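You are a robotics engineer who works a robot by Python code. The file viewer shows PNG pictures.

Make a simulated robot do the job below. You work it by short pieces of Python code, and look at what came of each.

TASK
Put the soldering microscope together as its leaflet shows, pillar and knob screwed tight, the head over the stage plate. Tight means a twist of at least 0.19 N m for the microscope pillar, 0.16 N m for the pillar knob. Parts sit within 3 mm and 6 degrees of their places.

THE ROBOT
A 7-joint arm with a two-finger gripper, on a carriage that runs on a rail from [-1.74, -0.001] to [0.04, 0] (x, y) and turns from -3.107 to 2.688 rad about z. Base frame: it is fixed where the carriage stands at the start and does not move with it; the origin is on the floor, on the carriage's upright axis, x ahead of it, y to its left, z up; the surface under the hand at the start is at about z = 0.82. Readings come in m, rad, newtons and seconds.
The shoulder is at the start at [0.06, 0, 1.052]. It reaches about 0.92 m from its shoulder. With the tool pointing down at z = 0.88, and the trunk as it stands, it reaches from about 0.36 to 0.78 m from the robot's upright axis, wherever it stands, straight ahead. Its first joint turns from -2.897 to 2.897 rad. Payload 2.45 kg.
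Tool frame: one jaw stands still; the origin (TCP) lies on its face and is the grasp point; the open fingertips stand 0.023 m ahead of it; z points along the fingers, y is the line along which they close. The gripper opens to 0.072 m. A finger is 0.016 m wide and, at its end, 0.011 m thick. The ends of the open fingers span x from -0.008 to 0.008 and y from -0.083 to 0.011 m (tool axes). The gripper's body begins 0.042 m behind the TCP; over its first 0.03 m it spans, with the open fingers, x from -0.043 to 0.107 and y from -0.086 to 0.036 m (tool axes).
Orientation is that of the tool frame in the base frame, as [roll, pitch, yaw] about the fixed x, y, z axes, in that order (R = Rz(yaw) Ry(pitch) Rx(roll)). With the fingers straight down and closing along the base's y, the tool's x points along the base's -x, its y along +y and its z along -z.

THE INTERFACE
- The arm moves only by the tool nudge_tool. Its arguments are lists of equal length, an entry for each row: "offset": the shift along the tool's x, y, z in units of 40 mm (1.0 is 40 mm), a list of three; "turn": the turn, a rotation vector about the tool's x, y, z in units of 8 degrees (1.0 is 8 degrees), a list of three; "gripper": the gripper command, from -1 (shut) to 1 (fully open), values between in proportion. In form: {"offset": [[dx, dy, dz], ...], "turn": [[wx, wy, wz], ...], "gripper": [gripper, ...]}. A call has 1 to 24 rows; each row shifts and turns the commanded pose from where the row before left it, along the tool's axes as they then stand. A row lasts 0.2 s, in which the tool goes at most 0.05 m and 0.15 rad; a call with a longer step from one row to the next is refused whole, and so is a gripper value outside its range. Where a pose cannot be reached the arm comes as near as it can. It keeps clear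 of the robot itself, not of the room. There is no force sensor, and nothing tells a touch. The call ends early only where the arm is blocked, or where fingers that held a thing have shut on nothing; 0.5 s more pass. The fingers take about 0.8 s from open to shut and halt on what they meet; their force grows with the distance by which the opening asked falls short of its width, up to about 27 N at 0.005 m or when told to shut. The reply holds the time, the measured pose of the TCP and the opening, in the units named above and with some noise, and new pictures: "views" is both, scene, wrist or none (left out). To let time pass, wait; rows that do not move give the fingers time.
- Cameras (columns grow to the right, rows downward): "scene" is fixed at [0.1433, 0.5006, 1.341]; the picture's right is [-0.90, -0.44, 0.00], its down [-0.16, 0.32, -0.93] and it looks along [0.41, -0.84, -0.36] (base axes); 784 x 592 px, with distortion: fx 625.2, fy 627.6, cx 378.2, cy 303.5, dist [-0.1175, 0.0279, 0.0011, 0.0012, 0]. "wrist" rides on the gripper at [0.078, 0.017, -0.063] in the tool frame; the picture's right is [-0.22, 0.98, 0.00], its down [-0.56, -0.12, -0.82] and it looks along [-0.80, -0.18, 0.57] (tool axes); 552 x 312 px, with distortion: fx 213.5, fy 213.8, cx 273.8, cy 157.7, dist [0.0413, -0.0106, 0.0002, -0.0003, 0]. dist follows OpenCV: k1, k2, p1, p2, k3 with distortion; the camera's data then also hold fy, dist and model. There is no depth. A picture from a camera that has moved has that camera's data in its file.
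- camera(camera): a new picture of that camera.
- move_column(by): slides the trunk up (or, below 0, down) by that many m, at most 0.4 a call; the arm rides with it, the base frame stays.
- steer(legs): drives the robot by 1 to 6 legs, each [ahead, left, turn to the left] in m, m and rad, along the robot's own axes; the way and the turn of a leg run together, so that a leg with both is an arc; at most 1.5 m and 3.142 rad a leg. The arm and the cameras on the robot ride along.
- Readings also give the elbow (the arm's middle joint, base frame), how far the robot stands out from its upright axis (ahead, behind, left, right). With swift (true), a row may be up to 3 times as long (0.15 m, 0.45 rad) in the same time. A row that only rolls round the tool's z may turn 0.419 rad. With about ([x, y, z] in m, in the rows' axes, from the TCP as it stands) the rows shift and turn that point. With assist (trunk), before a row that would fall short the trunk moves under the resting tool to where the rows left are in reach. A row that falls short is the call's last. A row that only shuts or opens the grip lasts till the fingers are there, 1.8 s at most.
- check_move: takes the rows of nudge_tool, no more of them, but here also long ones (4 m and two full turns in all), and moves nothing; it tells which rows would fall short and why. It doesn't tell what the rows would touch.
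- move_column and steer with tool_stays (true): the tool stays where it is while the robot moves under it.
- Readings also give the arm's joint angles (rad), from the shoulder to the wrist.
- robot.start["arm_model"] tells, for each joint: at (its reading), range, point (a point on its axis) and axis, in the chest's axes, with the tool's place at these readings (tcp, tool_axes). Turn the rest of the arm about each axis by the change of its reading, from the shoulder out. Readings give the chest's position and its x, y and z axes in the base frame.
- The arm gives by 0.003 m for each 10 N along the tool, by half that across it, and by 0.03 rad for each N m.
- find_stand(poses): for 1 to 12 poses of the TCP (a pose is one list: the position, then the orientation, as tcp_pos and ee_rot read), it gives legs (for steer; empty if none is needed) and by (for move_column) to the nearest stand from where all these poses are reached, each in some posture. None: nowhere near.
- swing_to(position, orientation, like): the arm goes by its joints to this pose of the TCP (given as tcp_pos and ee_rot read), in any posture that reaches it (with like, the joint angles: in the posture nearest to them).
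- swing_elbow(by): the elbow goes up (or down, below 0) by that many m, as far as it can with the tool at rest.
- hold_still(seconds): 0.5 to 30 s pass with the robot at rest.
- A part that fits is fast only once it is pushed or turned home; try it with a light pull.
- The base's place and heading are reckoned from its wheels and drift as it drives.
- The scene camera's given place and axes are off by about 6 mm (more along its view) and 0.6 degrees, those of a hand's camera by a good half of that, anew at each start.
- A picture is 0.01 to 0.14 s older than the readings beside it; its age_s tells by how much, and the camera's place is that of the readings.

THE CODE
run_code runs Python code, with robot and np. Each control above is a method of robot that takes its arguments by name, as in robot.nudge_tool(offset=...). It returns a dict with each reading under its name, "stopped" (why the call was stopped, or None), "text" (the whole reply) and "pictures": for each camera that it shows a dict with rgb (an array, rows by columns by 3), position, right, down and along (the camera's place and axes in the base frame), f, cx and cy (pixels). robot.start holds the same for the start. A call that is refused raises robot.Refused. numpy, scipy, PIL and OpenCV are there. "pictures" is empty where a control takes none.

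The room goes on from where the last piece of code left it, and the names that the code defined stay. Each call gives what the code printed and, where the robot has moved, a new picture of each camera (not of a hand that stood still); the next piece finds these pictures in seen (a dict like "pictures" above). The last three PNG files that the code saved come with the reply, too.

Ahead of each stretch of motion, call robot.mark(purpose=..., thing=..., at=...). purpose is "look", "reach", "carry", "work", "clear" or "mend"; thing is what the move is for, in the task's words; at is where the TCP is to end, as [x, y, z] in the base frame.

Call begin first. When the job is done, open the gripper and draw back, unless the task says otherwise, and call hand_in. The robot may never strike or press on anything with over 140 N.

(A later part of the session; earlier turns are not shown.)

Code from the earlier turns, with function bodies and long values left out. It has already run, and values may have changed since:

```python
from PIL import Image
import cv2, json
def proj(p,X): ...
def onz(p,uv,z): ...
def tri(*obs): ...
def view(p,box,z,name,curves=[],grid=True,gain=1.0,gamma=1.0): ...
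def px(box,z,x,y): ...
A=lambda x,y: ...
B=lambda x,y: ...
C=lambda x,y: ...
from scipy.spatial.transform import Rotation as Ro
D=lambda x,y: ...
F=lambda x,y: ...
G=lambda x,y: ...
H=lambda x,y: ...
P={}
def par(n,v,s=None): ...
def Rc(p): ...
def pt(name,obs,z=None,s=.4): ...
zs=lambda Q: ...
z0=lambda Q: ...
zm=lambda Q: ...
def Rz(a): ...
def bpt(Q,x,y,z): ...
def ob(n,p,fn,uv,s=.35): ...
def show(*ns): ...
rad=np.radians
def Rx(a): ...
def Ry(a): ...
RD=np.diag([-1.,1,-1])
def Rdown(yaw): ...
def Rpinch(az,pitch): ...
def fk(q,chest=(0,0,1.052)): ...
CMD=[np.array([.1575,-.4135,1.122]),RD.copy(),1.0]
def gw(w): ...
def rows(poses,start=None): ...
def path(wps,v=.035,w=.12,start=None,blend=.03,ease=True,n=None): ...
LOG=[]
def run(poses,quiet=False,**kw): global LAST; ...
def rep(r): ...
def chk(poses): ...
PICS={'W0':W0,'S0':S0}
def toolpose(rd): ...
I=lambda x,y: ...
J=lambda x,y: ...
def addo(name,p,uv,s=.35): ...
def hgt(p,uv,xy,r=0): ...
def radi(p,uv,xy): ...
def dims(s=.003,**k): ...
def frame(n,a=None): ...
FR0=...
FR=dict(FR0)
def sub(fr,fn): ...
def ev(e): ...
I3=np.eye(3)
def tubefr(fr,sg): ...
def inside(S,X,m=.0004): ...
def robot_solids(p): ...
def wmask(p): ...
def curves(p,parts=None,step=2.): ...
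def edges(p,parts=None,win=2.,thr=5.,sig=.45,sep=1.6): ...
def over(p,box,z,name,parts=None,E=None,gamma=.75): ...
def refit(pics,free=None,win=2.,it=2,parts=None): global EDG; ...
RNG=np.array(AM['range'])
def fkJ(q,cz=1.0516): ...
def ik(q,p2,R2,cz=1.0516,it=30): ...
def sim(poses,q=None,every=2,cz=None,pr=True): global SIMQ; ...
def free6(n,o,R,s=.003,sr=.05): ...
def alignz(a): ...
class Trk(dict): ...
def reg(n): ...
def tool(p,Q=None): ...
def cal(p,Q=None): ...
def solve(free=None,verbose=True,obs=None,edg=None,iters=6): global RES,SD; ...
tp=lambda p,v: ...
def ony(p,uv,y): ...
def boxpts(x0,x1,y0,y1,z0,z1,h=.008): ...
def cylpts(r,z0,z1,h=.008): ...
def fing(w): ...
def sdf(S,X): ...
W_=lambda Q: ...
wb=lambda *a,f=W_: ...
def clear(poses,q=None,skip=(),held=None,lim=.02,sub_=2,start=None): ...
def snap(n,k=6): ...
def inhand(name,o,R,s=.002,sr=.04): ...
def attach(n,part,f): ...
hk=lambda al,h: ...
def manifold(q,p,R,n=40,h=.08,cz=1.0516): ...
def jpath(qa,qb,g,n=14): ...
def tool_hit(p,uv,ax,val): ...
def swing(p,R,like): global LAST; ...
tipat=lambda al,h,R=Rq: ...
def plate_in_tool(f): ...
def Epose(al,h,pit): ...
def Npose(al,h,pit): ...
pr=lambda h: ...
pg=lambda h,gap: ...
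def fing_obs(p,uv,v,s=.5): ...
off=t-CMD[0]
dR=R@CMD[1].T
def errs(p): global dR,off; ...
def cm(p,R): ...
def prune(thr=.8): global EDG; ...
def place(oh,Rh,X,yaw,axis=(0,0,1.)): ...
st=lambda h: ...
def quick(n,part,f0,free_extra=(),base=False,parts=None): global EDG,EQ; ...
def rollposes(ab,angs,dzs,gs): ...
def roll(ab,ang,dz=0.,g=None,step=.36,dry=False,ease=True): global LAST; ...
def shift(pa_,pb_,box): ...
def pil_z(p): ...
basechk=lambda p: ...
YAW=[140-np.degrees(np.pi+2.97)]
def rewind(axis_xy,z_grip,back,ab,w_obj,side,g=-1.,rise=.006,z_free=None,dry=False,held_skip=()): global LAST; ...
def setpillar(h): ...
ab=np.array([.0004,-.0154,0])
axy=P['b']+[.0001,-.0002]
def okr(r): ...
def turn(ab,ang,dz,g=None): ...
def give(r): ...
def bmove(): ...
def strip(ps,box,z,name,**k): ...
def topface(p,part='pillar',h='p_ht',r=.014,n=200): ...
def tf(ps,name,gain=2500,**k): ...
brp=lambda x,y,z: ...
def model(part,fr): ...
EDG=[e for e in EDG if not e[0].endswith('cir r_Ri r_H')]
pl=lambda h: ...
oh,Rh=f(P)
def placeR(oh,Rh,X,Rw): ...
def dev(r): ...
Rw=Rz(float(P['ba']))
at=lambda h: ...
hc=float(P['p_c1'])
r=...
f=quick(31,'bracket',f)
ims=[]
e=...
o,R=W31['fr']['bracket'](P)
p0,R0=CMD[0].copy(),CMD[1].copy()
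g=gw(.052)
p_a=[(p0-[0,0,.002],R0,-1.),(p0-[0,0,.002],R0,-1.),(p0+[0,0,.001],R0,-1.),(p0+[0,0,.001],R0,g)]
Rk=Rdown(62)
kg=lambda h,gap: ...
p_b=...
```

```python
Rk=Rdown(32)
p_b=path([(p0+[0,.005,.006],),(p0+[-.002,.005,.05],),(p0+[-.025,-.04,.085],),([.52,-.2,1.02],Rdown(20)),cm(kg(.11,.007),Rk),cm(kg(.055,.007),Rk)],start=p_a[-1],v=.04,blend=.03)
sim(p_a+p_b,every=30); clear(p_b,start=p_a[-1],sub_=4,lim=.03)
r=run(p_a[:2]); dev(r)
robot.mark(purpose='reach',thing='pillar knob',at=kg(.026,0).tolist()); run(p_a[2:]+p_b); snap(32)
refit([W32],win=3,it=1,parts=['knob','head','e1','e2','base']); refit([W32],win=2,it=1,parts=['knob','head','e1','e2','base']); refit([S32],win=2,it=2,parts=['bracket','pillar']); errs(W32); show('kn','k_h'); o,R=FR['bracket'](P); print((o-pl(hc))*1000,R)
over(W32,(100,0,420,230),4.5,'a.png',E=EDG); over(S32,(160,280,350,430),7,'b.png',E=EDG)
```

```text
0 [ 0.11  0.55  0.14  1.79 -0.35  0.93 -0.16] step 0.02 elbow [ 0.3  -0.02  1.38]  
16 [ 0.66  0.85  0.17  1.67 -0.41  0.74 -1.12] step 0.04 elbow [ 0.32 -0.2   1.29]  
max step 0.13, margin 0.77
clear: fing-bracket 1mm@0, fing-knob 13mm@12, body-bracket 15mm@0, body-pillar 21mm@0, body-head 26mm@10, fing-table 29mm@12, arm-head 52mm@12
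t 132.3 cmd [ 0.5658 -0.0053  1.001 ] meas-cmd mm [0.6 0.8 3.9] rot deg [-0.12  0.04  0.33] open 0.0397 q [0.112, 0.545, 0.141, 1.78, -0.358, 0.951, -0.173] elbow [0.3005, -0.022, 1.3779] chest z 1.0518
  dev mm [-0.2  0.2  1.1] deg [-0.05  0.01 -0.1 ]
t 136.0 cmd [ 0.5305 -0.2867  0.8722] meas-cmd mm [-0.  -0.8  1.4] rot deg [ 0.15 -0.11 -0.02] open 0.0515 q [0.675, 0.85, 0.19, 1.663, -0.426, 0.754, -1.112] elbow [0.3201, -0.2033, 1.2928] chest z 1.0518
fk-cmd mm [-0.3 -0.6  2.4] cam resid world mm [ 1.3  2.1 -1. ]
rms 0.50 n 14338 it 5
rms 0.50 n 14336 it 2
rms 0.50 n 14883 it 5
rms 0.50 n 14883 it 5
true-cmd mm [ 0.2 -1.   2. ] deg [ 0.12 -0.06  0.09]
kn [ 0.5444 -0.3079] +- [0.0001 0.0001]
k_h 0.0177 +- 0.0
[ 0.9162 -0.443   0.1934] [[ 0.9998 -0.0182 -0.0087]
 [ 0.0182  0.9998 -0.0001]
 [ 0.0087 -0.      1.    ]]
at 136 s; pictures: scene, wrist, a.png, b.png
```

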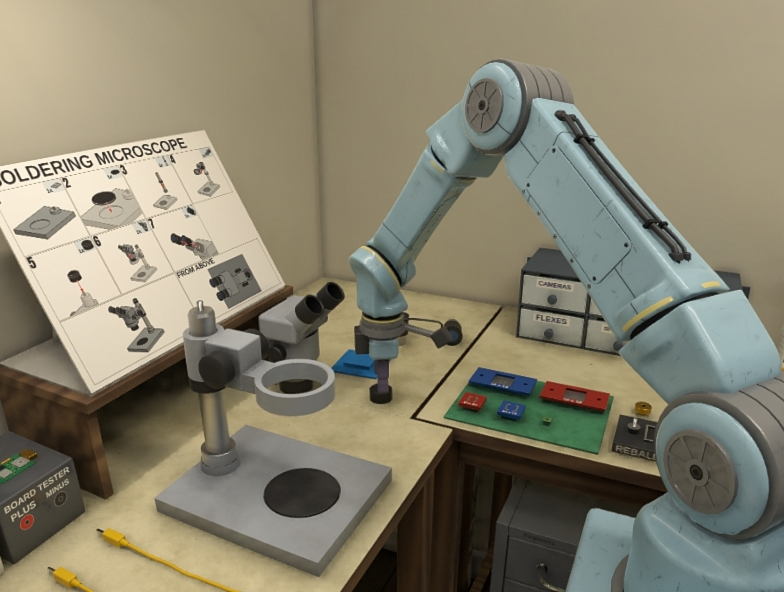

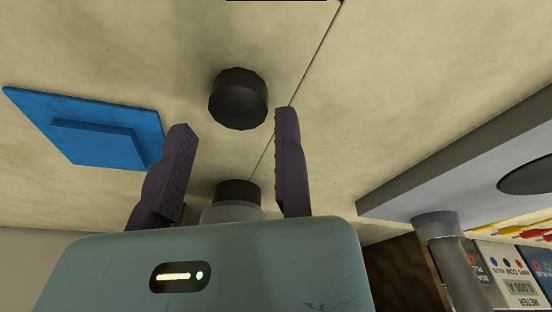

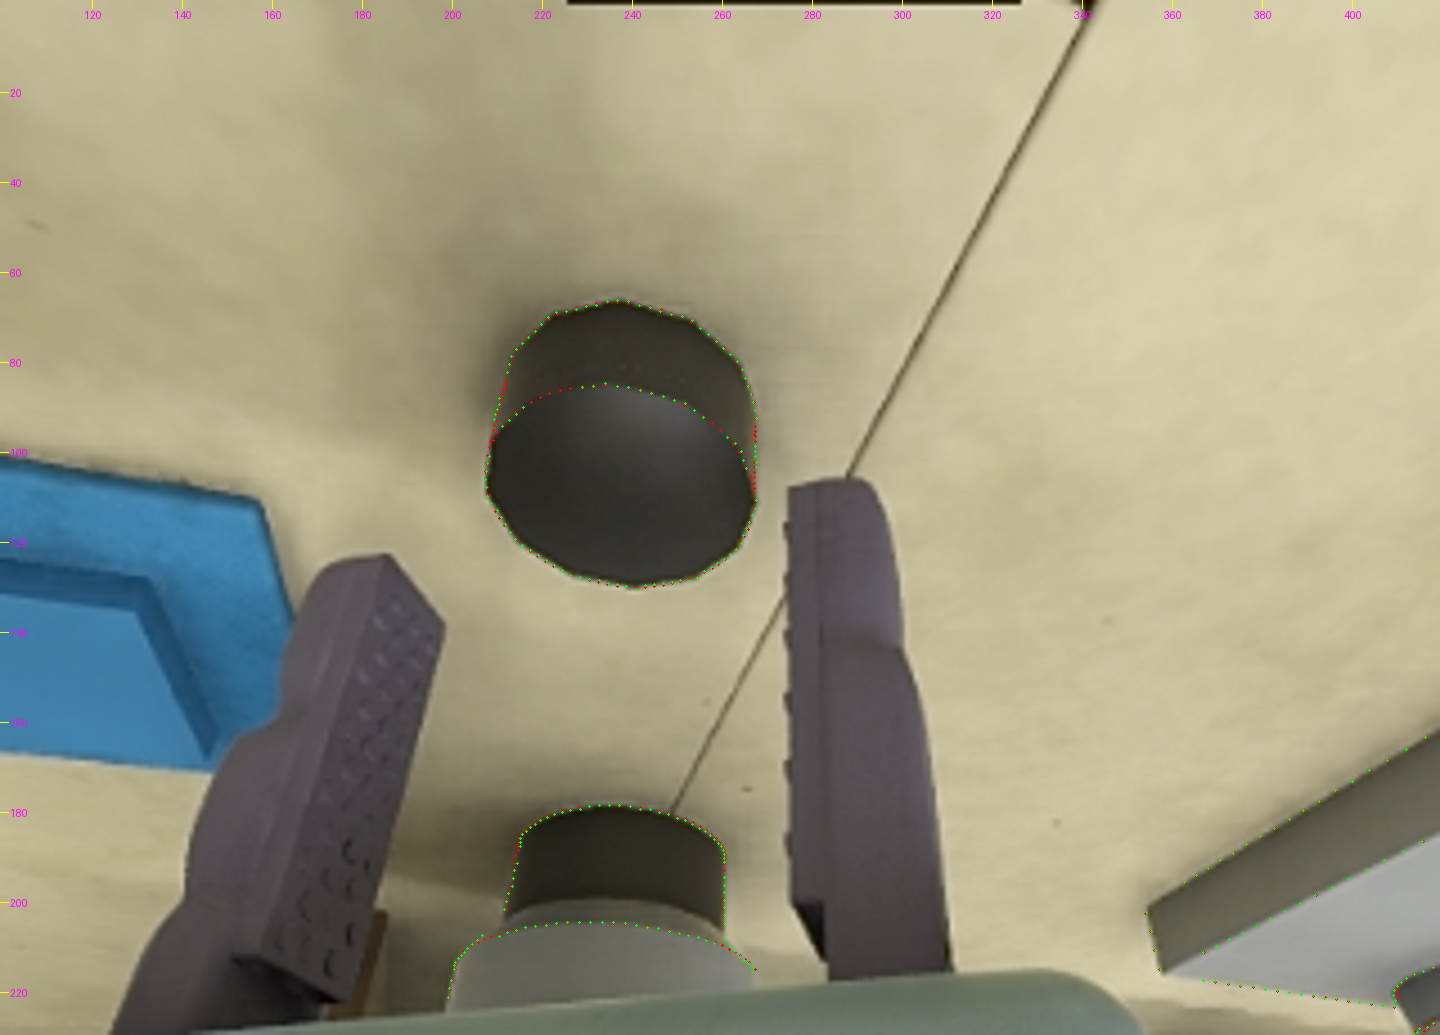

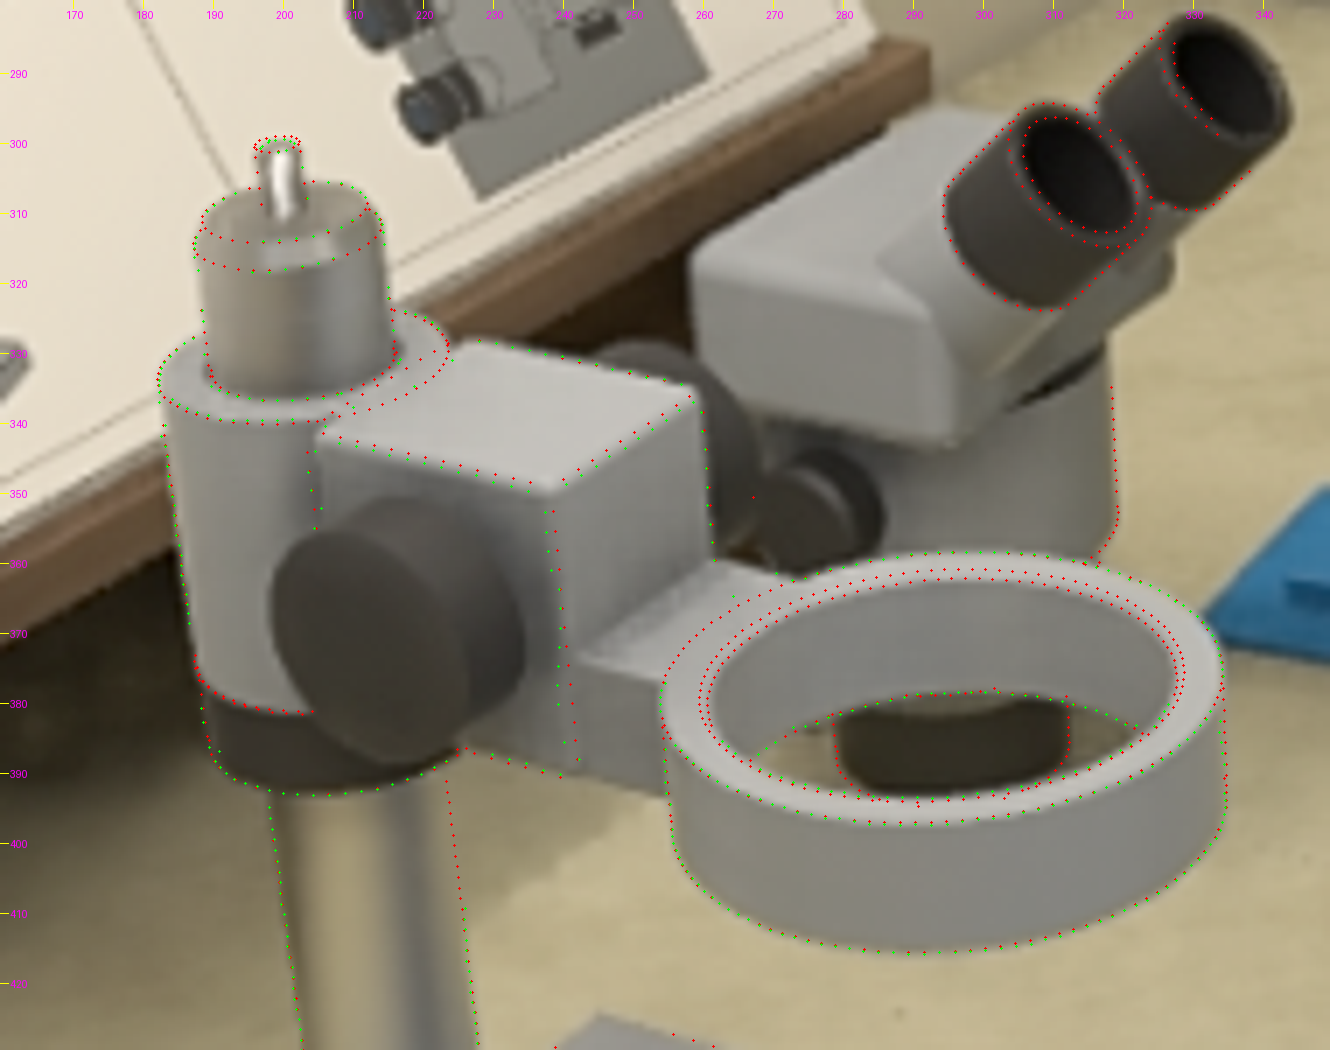

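```python
pa=path([cm(kg(.030,.005),Rk)],v=.016)+[(*cm(kg(.0262,.0003),Rk),gw(.047))]; clear(pa); pa.append((*pa[-1][:2],-1.))
r=run(pa); snap(33,3); o,R=FR['knob'](P); t,Rt=tool(W33); FR['knob']=None; f=quick(33,'knob',lambda Q:(Rt.T@(o-t),Rt.T@R))
oh,Rh=f(P); Rh=RD.copy(); held=oh+cylpts(.019,0,.02)@Rh.T
if abs(r['opening']-.037)<.002:
    tg=cm(*place(oh,Rh,pl(.2226+.007),152))
    pa=path([(CMD[0]+[-.004,0,.05],Rdown(40)),([.515,-.25,1.04],Rdown(85)),(tg[0]+[-.04,-.06,.028],Rdown(135)),(tg[0]+[0,0,.012],tg[1]),tg],v=.04,w=.14,blend=.05); sim(pa,every=20); clear(pa,held=held,lim=.03,sub_=3)
```

```text
clear: fing-knob 1mm@3, fing-table 1mm@3, arm-head 32mm@3
t 137.6 cmd [ 0.5345 -0.2913  0.8445] meas-cmd mm [ 1.3 -2.1 -0.3] rot deg [-0.14  0.19  0.15] open 0.0365 q [0.661, 0.911, 0.173, 1.635, -0.433, 0.717, -1.096] elbow [0.3347, -0.2046, 1.2722] chest z 1.0518
fk-cmd mm [ 0.4 -0.   1.8] cam resid world mm [ 1.7  0.7 -2.2]
true-cmd mm [ 0.7 -0.5  1.2] deg [-0.17  0.21  0.13]
knob in hand [  0.6 -18.1  25.6] [ 0.014 -0.005 -1.   ] world [ 0.5441 -0.3076  0.8201] [-0.005 -0.007  1.   ]
0 [ 0.68  0.88  0.2   1.65 -0.45  0.75 -1.15] step 0.06 elbow [ 0.33 -0.21  1.28]  
16 [ 0.48  0.69  0.74  1.33 -0.91  1.53 -2.83] step 0.03 elbow [ 0.32 -0.11  1.35]  
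max step 0.14, margin 0.16
clear: body-head 4mm@3, held-table 5mm@0, held-pillar 7mm@16, fing-table 8mm@0, fing-pillar 17mm@16, arm-head 44mm@0
at 138 s; pictures: scene, wrist
```

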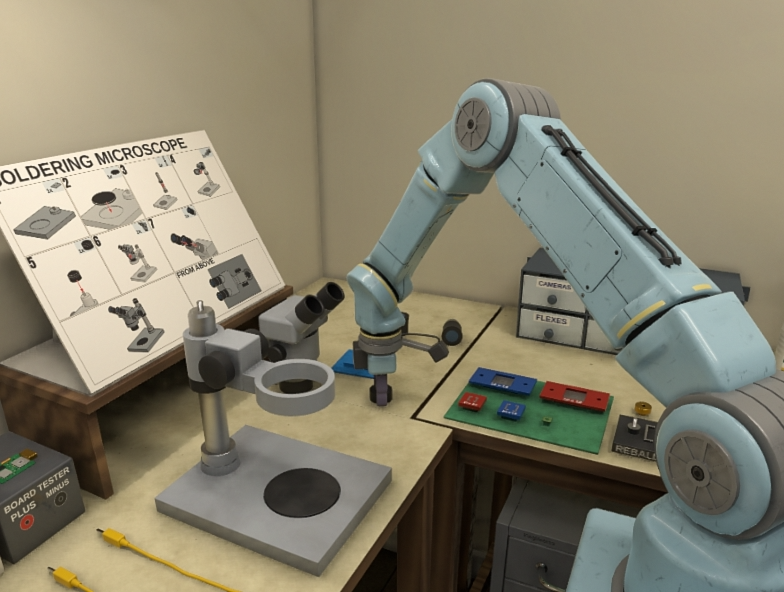

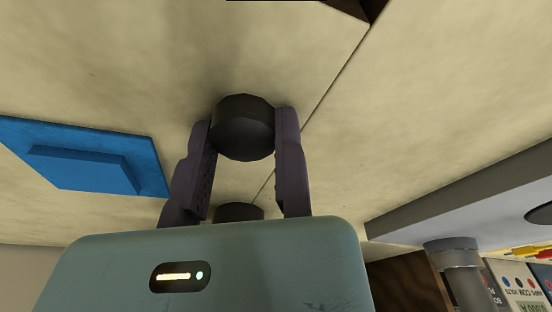

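```python
tg=cm(*place(oh,Rh,pl(.2226+.007),146))
pa=path([(CMD[0]+[-.012,0,.05],Rdown(36)),([.48,-.24,1.03],Rdown(75)),(tg[0]+[-.05,-.06,.028],Rdown(130)),(tg[0]+[0,0,.012],tg[1]),tg],v=.04,w=.14,blend=.05); sim(pa,every=20); clear(pa,held=held,lim=.03,sub_=3)
```

```text
0 [ 0.68  0.87  0.19  1.66 -0.44  0.74 -1.13] step 0.04 elbow [ 0.33 -0.2   1.28]  
16 [ 0.48  0.68  0.73  1.34 -0.9   1.52 -2.73] step 0.03 elbow [ 0.32 -0.11  1.35]  
max step 0.13, margin 0.27
clear: held-table 5mm@0, held-pillar 7mm@16, fing-table 7mm@0, fing-pillar 17mm@16, body-head 24mm@3, arm-head 46mm@0
at 138 s; pictures: none, as the robot has not moved
```

```python
robot.mark(purpose='carry',thing='pillar knob',at=(tg[0]-[0,0,.013]).tolist()); run(pa); snap(34)
f=inhand('knH',oh,Rh,.001,.005); attach(34,'knob',f)
refit([W34],win=3,it=1); refit([W34],win=2,it=1); refit([S34],win=1.5,it=1,parts=['bracket','pillar','knob']); prune(); solve(); errs(W34)
print(f(P)[0],f(P)[1][:,2]); o,R=W34['fr']['knob'](P); print('knob rel pillar top',(o-pl(P['p_ht']))*1000,R[:,2]); o,R=FR['bracket'](P); print((o-pl(hc))*1000,R); show('piF','p_ht','p_hs')
over(W34,(150,0,450,200),4.8,'a.png',E=EDG); over(S34,(160,250,260,350),9,'b.png',E=EDG)
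```

```text
t 141.5 cmd [ 0.6341 -0.0386  1.1085] meas-cmd mm [-0.3  1.3  1.5] rot deg [-0.03 -0.16  0.33] open 0.0365 q [0.466, 0.675, 0.705, 1.335, -0.88, 1.522, -2.745] elbow [0.3198, -0.099, 1.3499] chest z 1.0518
fk-cmd mm [-0.8  1.3  2.9] cam resid world mm [-0.1  1.1 -2.2]
rms 0.52 n 15382 it 5
rms 0.51 n 15361 it 5
rms 0.51 n 15920 it 5
rms 0.50 n 15841 it 5
true-cmd mm [0.2 1.4 2.2] deg [-0.02 -0.08  0.36]
[ 0.0011 -0.0178  0.0252] [-0.0037 -0.0001 -1.    ]
knob rel pillar top [-0.0582  1.6221 21.4363] [-0.008  -0.0004  1.    ]
[ 0.2231 -0.01    0.6079] [[ 0.9999 -0.0139 -0.0069]
 [ 0.0139  0.9999 -0.0002]
 [ 0.0069  0.0001  1.    ]]
piF [ 0.6453 -0.0246  0.8546] +- [0.0002 0.0002 0.0002]
p_ht 0.2096 +- 0.0001
p_hs 0.2219 +- 0.0001
at 141 s; pictures: scene, wrist, a.png, b.png
```

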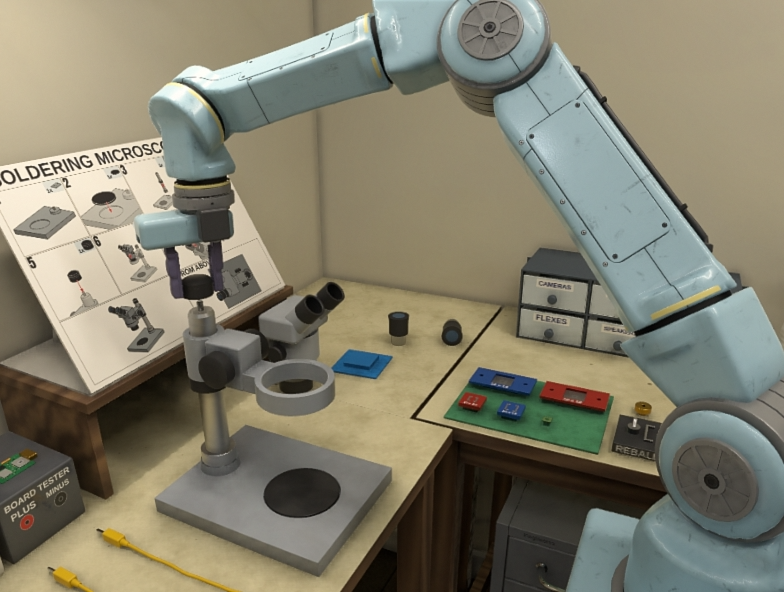

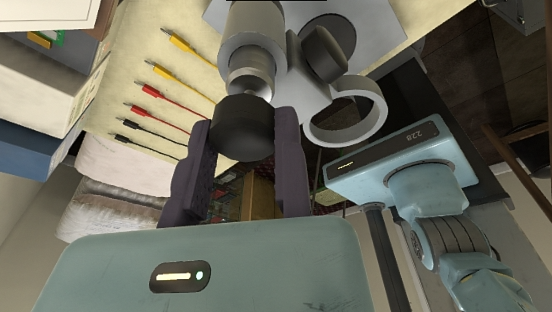

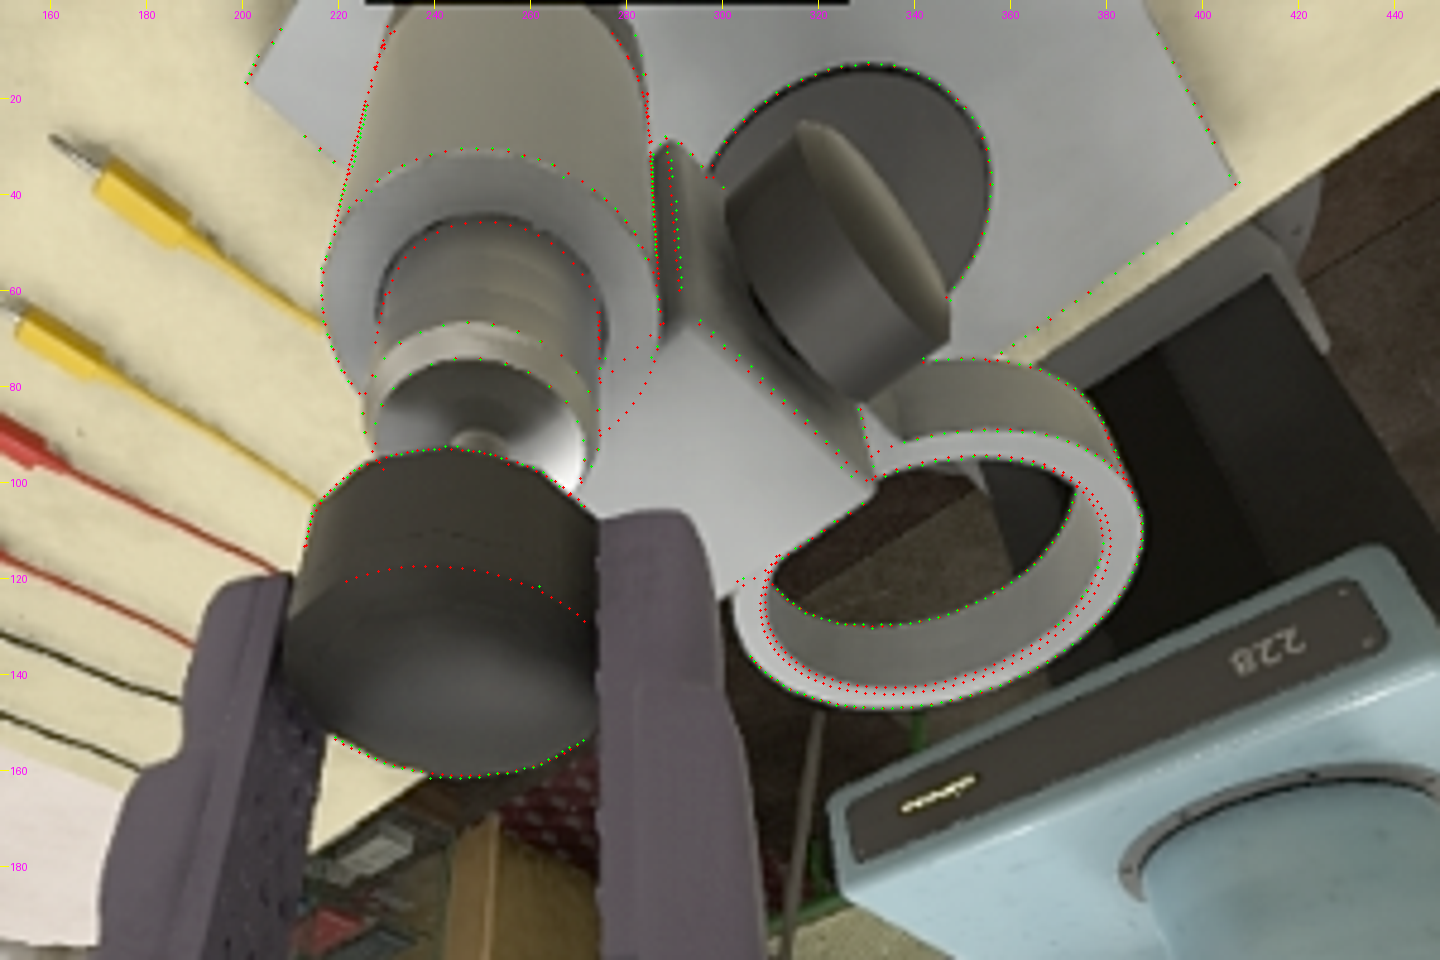

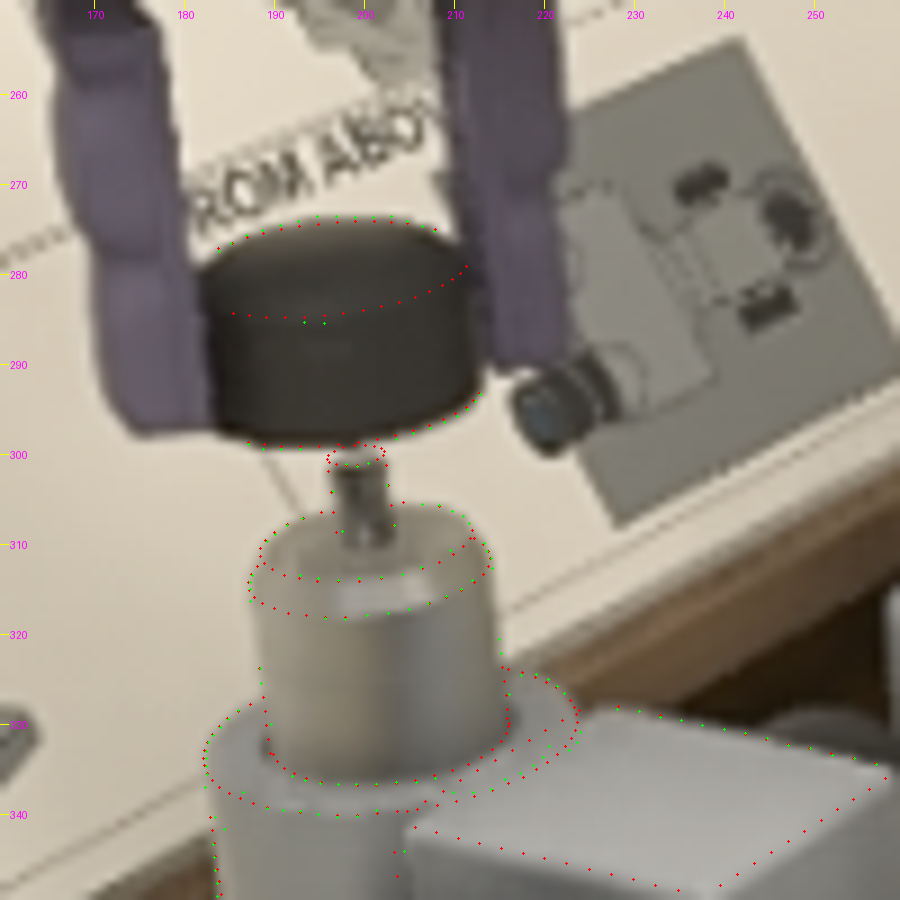

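```python
oh=f(P)[0].copy(); oh[0]=.0008; Rh=RD.copy(); ht=float(P['p_ht']); at=lambda h:cm(*place(oh,Rh,pl(ht+h),146))
r=run([(*at(h),-1.) for h in (.018,.015,.0125,.010,.0075)]); e,a=dev(r)
if e[2]<2.2: r=run([(*at(h),-1.) for h in (.005,.003)]); e,a=dev(r)
def kn_state(n):
    global f
    snap(n); f=quick(n,'knob',f); o,R=PICS['W%s'%n]['fr']['knob'](P); print('knob rel pillar top mm',((o-pl(ht))*1000).round(2))
def inhand(name,o,R,s=.002,sr=.04):
    return free6(name,o,R,s,.006 if name.startswith('knob') else sr)
f=lambda Q:(oh,Rh); kn_state(35)
over(S35,(160,250,260,350),9,'b.png',E=EQ)
```

```text
t 142.7 cmd [ 0.6345 -0.0403  1.0947] meas-cmd mm [ 0.7 -0.4  3. ] rot deg [0.09 0.05 0.15] open 0.0365 q [0.466, 0.691, 0.696, 1.349, -0.878, 1.497, -2.726] elbow [0.3256, -0.1047, 1.3458] chest z 1.0518
  dev mm [-0.  -1.6  0.8] deg [ 0.06  0.13 -0.28]
t 143.4 cmd [ 0.6345 -0.0403  1.0902] meas-cmd mm [-0.5  1.3  3.8] rot deg [ 0.08 -0.08  0.15] open 0.0365 q [0.466, 0.693, 0.698, 1.356, -0.876, 1.485, -2.717] elbow [0.3231, -0.1053, 1.3478] chest z 1.0518
  dev mm [-0.4 -0.1  2. ] deg [ 0.1   0.   -0.25]
fk-cmd mm [0.1 1.4 4.5] cam resid world mm [-0.3  0.5 -1.6]
true-cmd mm [0.1 1.3 5.2] deg [ 0.08 -0.03  0.14]
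knob in hand [  1.1 -17.9  25.2] [-0.005 -0.001 -1.   ] world [ 0.6456 -0.0248  1.0701] [-0.003  0.002  1.   ]
knob rel pillar top mm [ 0.26 -0.18  5.94]
at 143 s; pictures: scene, wrist, b.png
```

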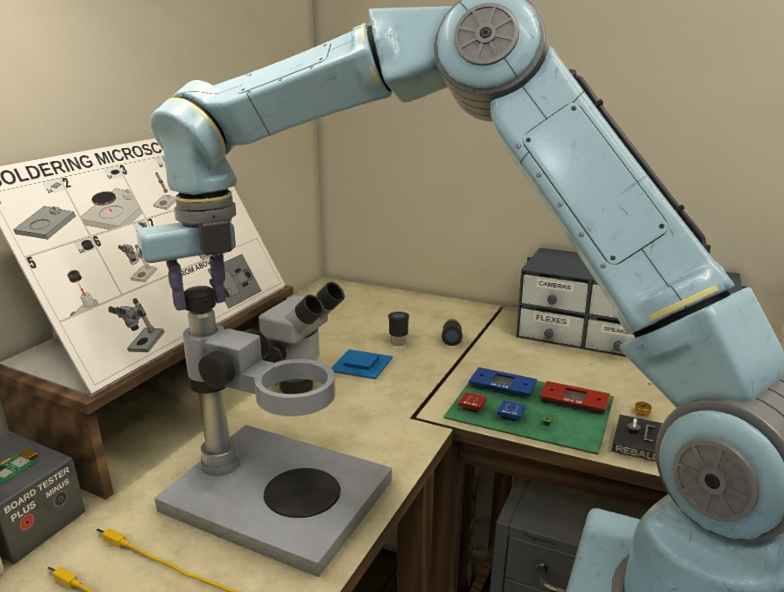

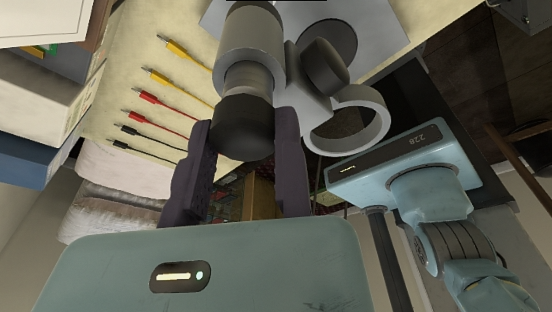

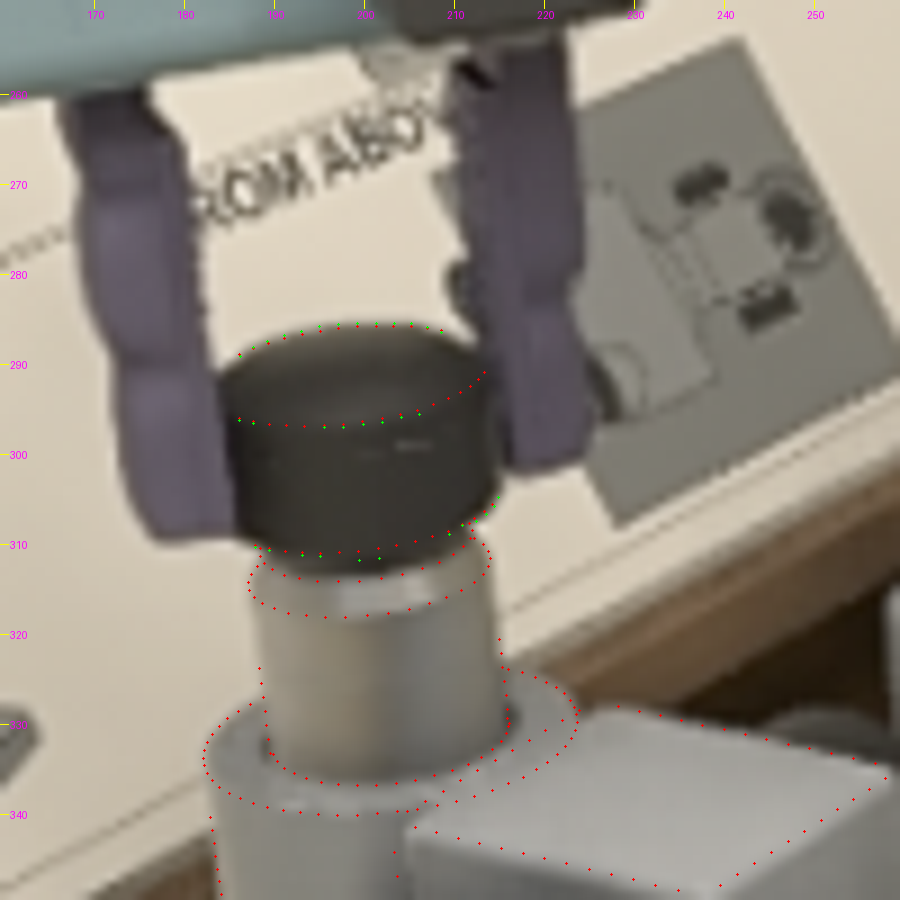

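```python
def screw(deg,dz,g=None,step=.147):
    n=int(np.ceil(rad(deg)/step+1)); w=np.ones(n)
    if n>2: w[0]=w[-1]=.5
    u=np.cumsum(w)/w.sum(); z0=CMD[0][2]; y0=YAW[0]; g=CMD[2] if g is None else g
    ps=[(np.r_[axy,z0-dz*x]-Rdown(y0-deg*x)@ab,Rdown(y0-deg*x),g) for x in u]; sim(ps,pr=False)
    assert (RNG[:,1]-SIMQ).min()>.1
    r=run(ps); YAW[0]=y0-deg; print('  give',give(r)); return r
ab=np.array([.0007,-.0179,0]); axy=P['piF'][:2]+[-.0001,-.0004]; YAW=[146-.3]
robot.mark(purpose='work',thing='pillar knob',at=(CMD[0]-[0,0,.002]).tolist())
r=screw(180,.0003)
if okr(r): r=screw(180,.0003)
kn_state(36); basechk(S36)
FR['knob']=lambda Q:(Q['piF']+[0,0,ht+.0047],I3)
zg=lambda h:pl(ht+h+.0252-.002)[2]
rewind(axy,zg(.0047),360,ab,.0365,.025,rise=.025,dry=True)
```

```text
max step 0.14, margin 0.37
t 148.4 cmd [ 0.6559 -0.0106  1.0899] meas-cmd mm [0.8 0.1 4.5] rot deg [-0.05 -0.24  0.18] open 0.0365 q [0.056, 0.656, 0.068, 1.262, -0.461, 1.447, 0.192] elbow [0.3368, -0.0115, 1.3496] chest z 1.0514
  give [0.18, 0.22]
max step 0.12, margin 0.11
t 153.4 cmd [ 0.6346 -0.0394  1.0896] meas-cmd mm [-0.5 -0.1  3.2] rot deg [ 0.07 -0.26  0.61] open 0.0365 q [-0.377, 0.721, -0.798, 1.36, 0.08, 1.511, 2.845] elbow [0.3387, 0.0826, 1.3368] chest z 1.0509
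  give [0.61, 0.53]
fk-cmd mm [-0.4 -0.3  3.7] cam resid world mm [-0.5  0.5 -0.3]
true-cmd mm [0.2 0.2 4.6] deg [ 0.15 -0.14  0.66]
knob in hand [  1.2 -17.9  25.2] [-0.005 -0.001 -1.   ] world [ 0.6457 -0.0249  1.069 ] [-0.006  0.001  1.   ]
knob rel pillar top mm [ 0.37 -0.29  4.78]
base corners px (array([ 0.11, -0.16]), 0.984) (array([ 0.2 , -0.11]), 0.986)
23
0 [-0.38  0.72 -0.8   1.36  0.08  1.51  2.85] step 0.01 elbow [0.34 0.08 1.34]  
22 [ 0.44  0.68  0.65  1.36 -0.83  1.46 -2.73] step 0.00 elbow [ 0.32 -0.1   1.35]  
max step 0.36, margin 0.15
clear: fing-knob 6mm@18, fing-pillar 11mm@18
at 153 s; pictures: scene, wrist
```

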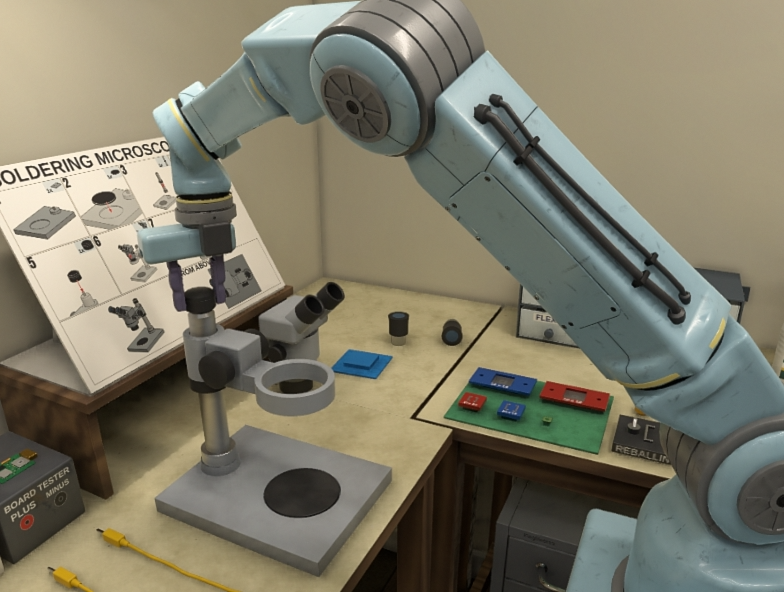

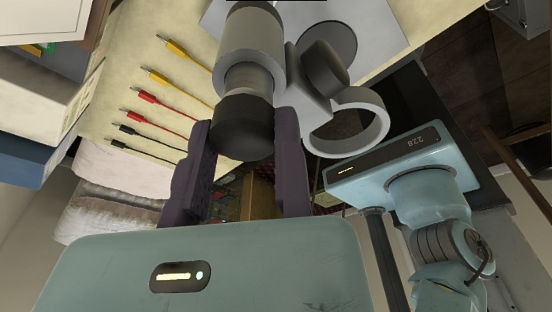

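```python
def rewind2(h,back,g=-1.):
    global LAST
    p0,R0=CMD[0].copy(),CMD[1].copy(); z=zg(h); y1=YAW[0]+back; R1=Rdown(y1); p1=np.r_[axy,z]-R1@ab; go=gw(.05)
    pm=np.r_[(p0+R0@[0,.006,0])[:2],z+.027]
    ps=[(np.r_[p0[:2],z],R0,CMD[2]),(np.r_[p0[:2],z],R0,go),(pm-[0,0,.019],R0,go),(pm,R0,go)]
    n=int(np.ceil(rad(back)/.415)); ps+=[(pm,R0@Rz(-x),go) for x in np.arange(1,n+1)/n*rad(back)]
    if back<340: ps.append((p1+R1@[0,.006,-.026],R1,go))
    ps+=[(p1+R1@[0,.006,-.014],R1,go),(p1+R1@[0,.005,-.002],R1,go),(p1,R1,gw(.046)),(p1,R1,g)]
    sim(ps,pr=False); assert len(ps)<=24 and (SIMQ-RNG[:,0]).min()>.1
    rr=rows(ps)
    for i in range(len(ps)):
        if np.abs(rr['offset'][i]).max()<1e-9: rr['offset'][i]=[0,0,0]; rr['turn'][i][:2]=[0,0]
        if np.abs(rr['turn'][i]).max()<1e-9: rr['turn'][i]=[0,0,0]
    r=robot.nudge_tool(**rr); CMD[:]=list(ps[-1]); LAST=r; LOG.append((list(CMD),r)); YAW[0]=y1; rep(r); print('  give',give(r))
    if not okr(r): print('!!',r['text'])
    return r
FR['knob']=None
for n,h in [(37,.0047),(38,.0035)]:
    r=rewind2(h,360)
    if not(okr(r) and abs(r['opening']-.0365)<.0008): break
    r=screw(180,.0012)
    if not okr(r) or np.mean(give(r))>.9 or abs(r['opening']-.0365)>.0004: break
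    r=screw(180,.0006); kn_state(n); basechk(PICS['S%s'%n])
    if not okr(r) or np.mean(give(r))>.9 or abs(r['opening']-.0365)>.0004: break
```

```text
max step 0.37, margin 0.15
t 159.2 cmd [ 0.6346 -0.0394  1.0921] meas-cmd mm [0.  0.7 2.4] rot deg [-0.12  0.08  0.5 ] open 0.0365 q [0.426, 0.674, 0.621, 1.358, -0.819, 1.466, -2.756] elbow [0.3209, -0.0944, 1.3507] chest z 1.0514
  give [0.5, 0.64]
max step 0.14, margin 0.33
t 164.3 cmd [ 0.6559 -0.0106  1.0909] meas-cmd mm [-0.4  0.9  3. ] rot deg [ 0.22 -0.15 -0.11] open 0.0365 q [-0.021, 0.658, -0.072, 1.262, -0.365, 1.449, 0.131] elbow [0.3404, 0.0055, 1.3484] chest z 1.0514
  give [-0.11, -0.15]
max step 0.12, margin 0.23
t 169.2 cmd [ 0.6346 -0.0394  1.0903] meas-cmd mm [ 0.7 -0.6  1.8] rot deg [-0.08 -0.08  0.44] open 0.0365 q [-0.428, 0.757, -0.906, 1.363, 0.14, 1.546, 2.782] elbow [0.342, 0.0948, 1.3314] chest z 1.0521
  give [0.44, 0.44]
fk-cmd mm [0.5 1.3 3.9] cam resid world mm [-0.3 -0.5 -1.2]
true-cmd mm [0.4 0.2 3.4] deg [-0.18 -0.13  0.54]
knob in hand [  0.7 -17.9  26.2] [-0.008  0.    -1.   ] world [ 0.6456 -0.0248  1.0676] [-0.009  0.007  1.   ]
knob rel pillar top mm [ 0.26 -0.2   3.36]
base corners px (array([ 0.15, -0.14]), 0.987) (array([ 0.2 , -0.14]), 0.992)
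max step 0.36, margin 0.20
t 174.9 cmd [ 0.6346 -0.0394  1.0909] meas-cmd mm [-0.4  0.7  1.9] rot deg [-0.05 -0.03  0.55] open 0.0365 q [0.41, 0.667, 0.59, 1.363, -0.792, 1.449, -2.761] elbow [0.3222, -0.0904, 1.3497] chest z 1.0526
  give [0.55, 0.52]
max step 0.14, margin 0.32
t 179.9 cmd [ 0.6559 -0.0106  1.0897] meas-cmd mm [ 0.2 -0.5  2.7] rot deg [ 0.15 -0.24  0.06] open 0.0365 q [-0.038, 0.661, -0.103, 1.264, -0.342, 1.445, 0.113] elbow [0.3391, 0.0067, 1.3499] chest z 1.0526
  give [0.06, 0.1]
max step 0.12, margin 0.25
t 184.8 cmd [ 0.6346 -0.0394  1.0891] meas-cmd mm [0.  0.9 1.4] rot deg [-0.12 -0.12  0.44] open 0.0365 q [-0.445, 0.778, -0.949, 1.367, 0.169, 1.562, 2.751] elbow [0.3451, 0.1046, 1.3273] chest z 1.0524
  give [0.44, 0.4]
fk-cmd mm [-1.  -0.1  2.1] cam resid world mm [1.8 0.8 0.1]
true-cmd mm [-0.1  0.5  2.6] deg [-0.18 -0.01  0.57]
knob in hand [  1.4 -17.8  25.3] [-0.009  0.003 -1.   ] world [ 0.6456 -0.0249  1.0664] [-0.009  0.006  1.   ]
knob rel pillar top mm [ 0.26 -0.32  2.23]
base corners px (array([ 0.12, -0.16]), 0.99) (array([ 0.22, -0.12]), 0.993)
at 185 s; pictures: scene, wrist
```

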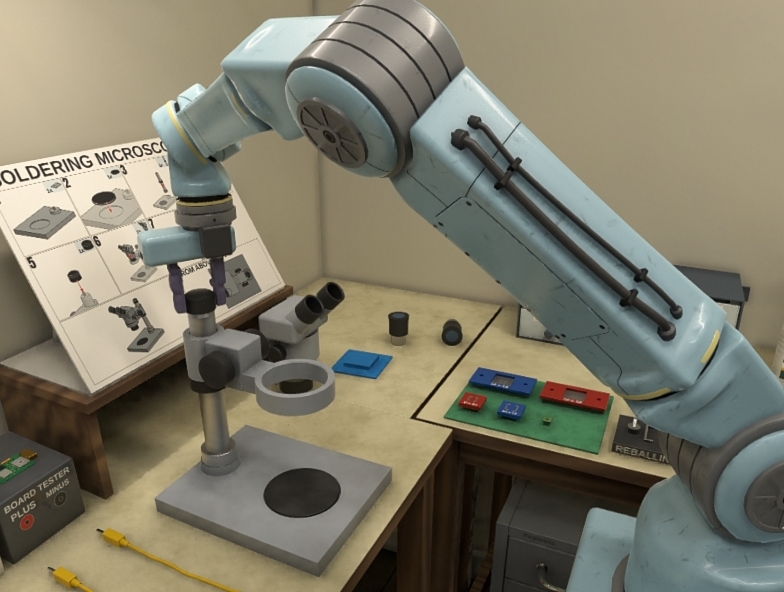

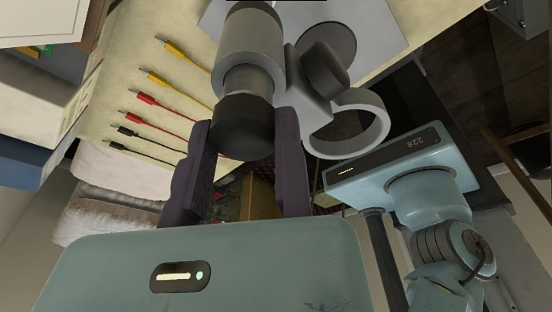

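```python
def knob_phase(p):
    o,R=p['fr']['knob'](P); t,Rt=tool(p); c=cal(p); out=[]
    for e in edges(p,['knob'],2.5):
        if ' cir ' not in e[0]: continue
        h=0 if e[0].endswith(' 0') else float(P['k_h']); Y=np.array([Rt.T@(onz(c,u,o[2]+h)-o) for u in e[3]]); th=np.arctan2(Y[:,1],Y[:,0]); rr=np.hypot(Y[:,0],Y[:,1])
        x=np.linalg.lstsq(np.stack([th*0+1,np.cos(th),np.sin(th),np.cos(12*th),np.sin(12*th)],1),rr,rcond=None)[0]; out.append((float(round(np.hypot(*x[-2:])*1000,2)),float(round(np.degrees(np.arctan2(x[-1],x[-2]))/12%30,1))))
    return out
print([knob_phase(p) for p in (W35,W36,W37,W38)])
r=rewind2(.0022,360,gw(.033))
if okr(r) and abs(r['opening']-.0365)<.0008:
    for deg,dz in [(180,.001),(120,.0004),(30,.0001),(30,0)]:
        r=screw(deg,dz); bm=bmove(); print('  base',bm)
        if not okr(r) or bm>.8 or np.mean(give(r))>.85 or abs(r['opening']-.0365)>.0004: break
kn_state(39); print(knob_phase(W39),YAW)
```

```text
[[(0.22, 14.6), (0.24, 13.3)], [(0.22, 14.5), (0.29, 13.7)], [(0.22, 14.4), (0.37, 16.4)], [(0.21, 14.4), (0.32, 17.6)]]
max step 0.36, margin 0.19
t 191.5 cmd [ 0.6346 -0.0394  1.0896] meas-cmd mm [0.2 0.7 0.7] rot deg [-0.25 -0.11  0.27] open 0.0365 q [0.384, 0.658, 0.541, 1.368, -0.756, 1.431, -2.772] elbow [0.3213, -0.0828, 1.3538] chest z 1.0523
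  give [0.27, 0.32]
max step 0.14, margin 0.30
t 196.5 cmd [ 0.6559 -0.0106  1.0886] meas-cmd mm [0.5 0.6 1.8] rot deg [0.22 0.06 0.17] open 0.0365 q [-0.068, 0.663, -0.154, 1.267, -0.309, 1.442, 0.093] elbow [0.3396, 0.0136, 1.3487] chest z 1.0523
  give [0.17, 0.09]
  base 0.17
max step 0.12, margin 1.15
t 200.0 cmd [ 0.6524 -0.0414  1.0882] meas-cmd mm [0.4 0.1 2.7] rot deg [-0.06 -0.09  0.25] open 0.0365 q [-0.295, 0.735, -0.675, 1.283, 0.014, 1.511, 1.864] elbow [0.3515, 0.0637, 1.336] chest z 1.0518
  give [0.25, 0.38]
  base 0.19
max step 0.11, margin 0.70
t 201.4 cmd [ 0.6432 -0.0428  1.0881] meas-cmd mm [-0.5  1.   1.4] rot deg [ 0.02 -0.17  0.52] open 0.0365 q [-0.375, 0.757, -0.829, 1.328, 0.106, 1.534, 2.293] elbow [0.3477, 0.0827, 1.3338] chest z 1.0518
  give [0.52, 0.55]
  base 0.14
max step 0.11, margin 0.27
t 202.7 cmd [ 0.6346 -0.0394  1.0881] meas-cmd mm [ 0.1 -0.4  2.3] rot deg [-0.06  0.18  1.18] open 0.0369 q [-0.459, 0.796, -0.988, 1.367, 0.194, 1.581, 2.709] elbow [0.3475, 0.105, 1.32] chest z 1.0518
  give [1.18, 1.13]
  base 0.15
fk-cmd mm [0.6 0.1 1.4] cam resid world mm [-0.3  0.9 -1.4]
true-cmd mm [0.1 0.1 2.3] deg [-0.1   0.11  1.4 ]
knob in hand [  1.4 -18.1  25.2] [-0.013  0.005 -1.   ] world [ 0.6456 -0.0248  1.0652] [-0.012  0.005  1.   ]
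knob rel pillar top mm [ 0.31 -0.26  0.97]
[(0.21, 12.2), (0.17, 16.7)] [-214.3]
at 203 s; pictures: scene, wrist
```

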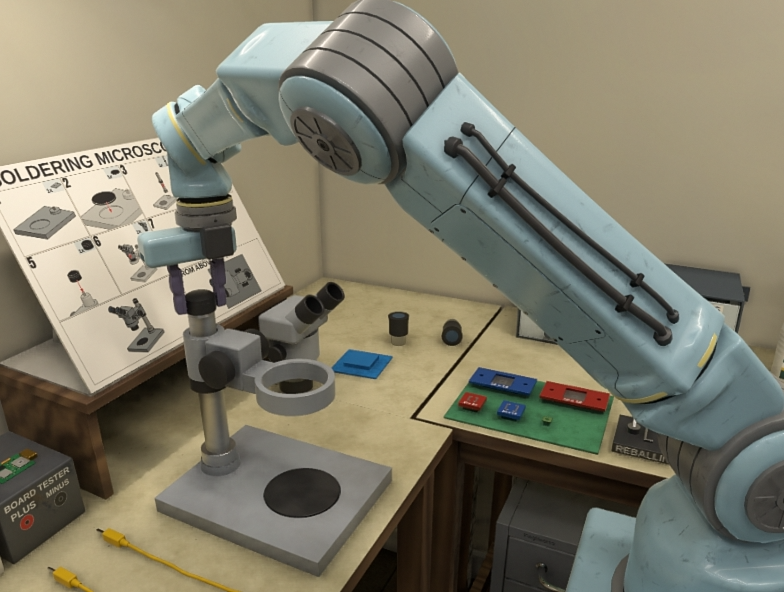

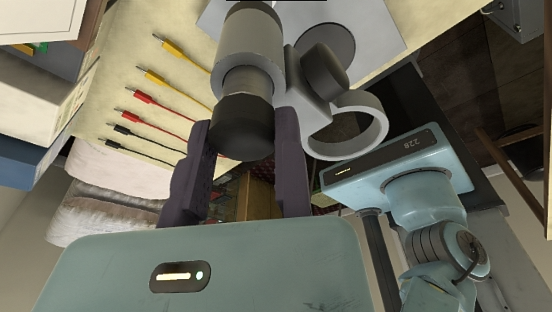

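```python
r=screw(6,0); kn_state(40); print(knob_phase(W40)); basechk(S40)
FR['knob']=lambda Q:(Q['piF']+[0,0,ht+.0009],I3)
# head box: corners from the earlier pictures
hb=lambda x0,x1,y,z0,z1:FR0['head'](P)[0]+np.concatenate([np.linspace([a,b,c],[d_,e,f_],25) for (a,b,c,d_,e,f_) in [(x0,s*y,z,x1,s*y,z) for s in(1,-1) for z in (z0,z1)]+[(x,-y,z,x,y,z) for x in(x0,x1) for z in (z0,z1)]+[(x,s*y,z0,x,s*y,z1) for x in(x0,x1) for s in(1,-1)]])
c=[hb(-.033,.033,.053,.104,.143)]
view(W9,(165,55,335,200),7,'a.png',curves=c,gamma=.7); view(S32,(245,275,350,375),9,'b.png',curves=c,gamma=.7); view(W22,(290,100,400,220),8,'c.png',curves=c,gamma=.8)
show('hd','hda','h_r0','h_r1','h_r2','h_z0','h_zc','h_z1','h_tx','h_ty','h_tz','h_ta','h_tr','h_ti','h_tl')
```

```text
max step 0.06, margin 0.19
t 203.8 cmd [ 0.6331 -0.0382  1.0881] meas-cmd mm [ 1.6 -0.7  1.5] rot deg [0.01 0.07 1.17] open 0.0369 q [-0.475, 0.806, -1.021, 1.374, 0.211, 1.595, 2.793] elbow [0.3472, 0.1137, 1.3179] chest z 1.0518
  give [1.17, 1.04]
fk-cmd mm [ 0.7 -0.7  1.6] cam resid world mm [ 0.   1.4 -0.8]
true-cmd mm [ 0.7 -0.5  2.2] deg [0.15 0.2  1.02]
knob in hand [  0.7 -18.2  25.3] [-0.017  0.007 -1.   ] world [ 0.6458 -0.0249  1.065 ] [-0.014  0.003  1.   ]
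knob rel pillar top mm [ 0.46 -0.37  0.8 ]
[(0.23, 9.6), (0.24, 9.9)]
base corners px (array([ 0.08, -0.16]), 0.99) (array([ 0.2 , -0.21]), 0.993)
hd [ 0.6919 -0.2792] +- [0.0002 0.0002]
hda 0.0043 +- 0.0009
h_r0 0.0284 +- 0.0
h_r1 0.0381 +- 0.0001
h_r2 0.0431 +- 0.0001
h_z0 0.0252 +- 0.0002
h_zc 0.0353 +- 0.0001
h_z1 0.0614 +- 0.0001
h_tx 0.0657 +- 0.0001
h_ty 0.032 +- 0.0001
h_tz 0.1732 +- 0.0001
h_ta 0.7801 +- 0.0017
h_tr 0.0187 +- 0.0
h_ti 0.015 +- 0.0001
h_tl 0.0256 +- 0.0001
at 204 s; pictures: scene, wrist, a.png, b.png, c.png
```

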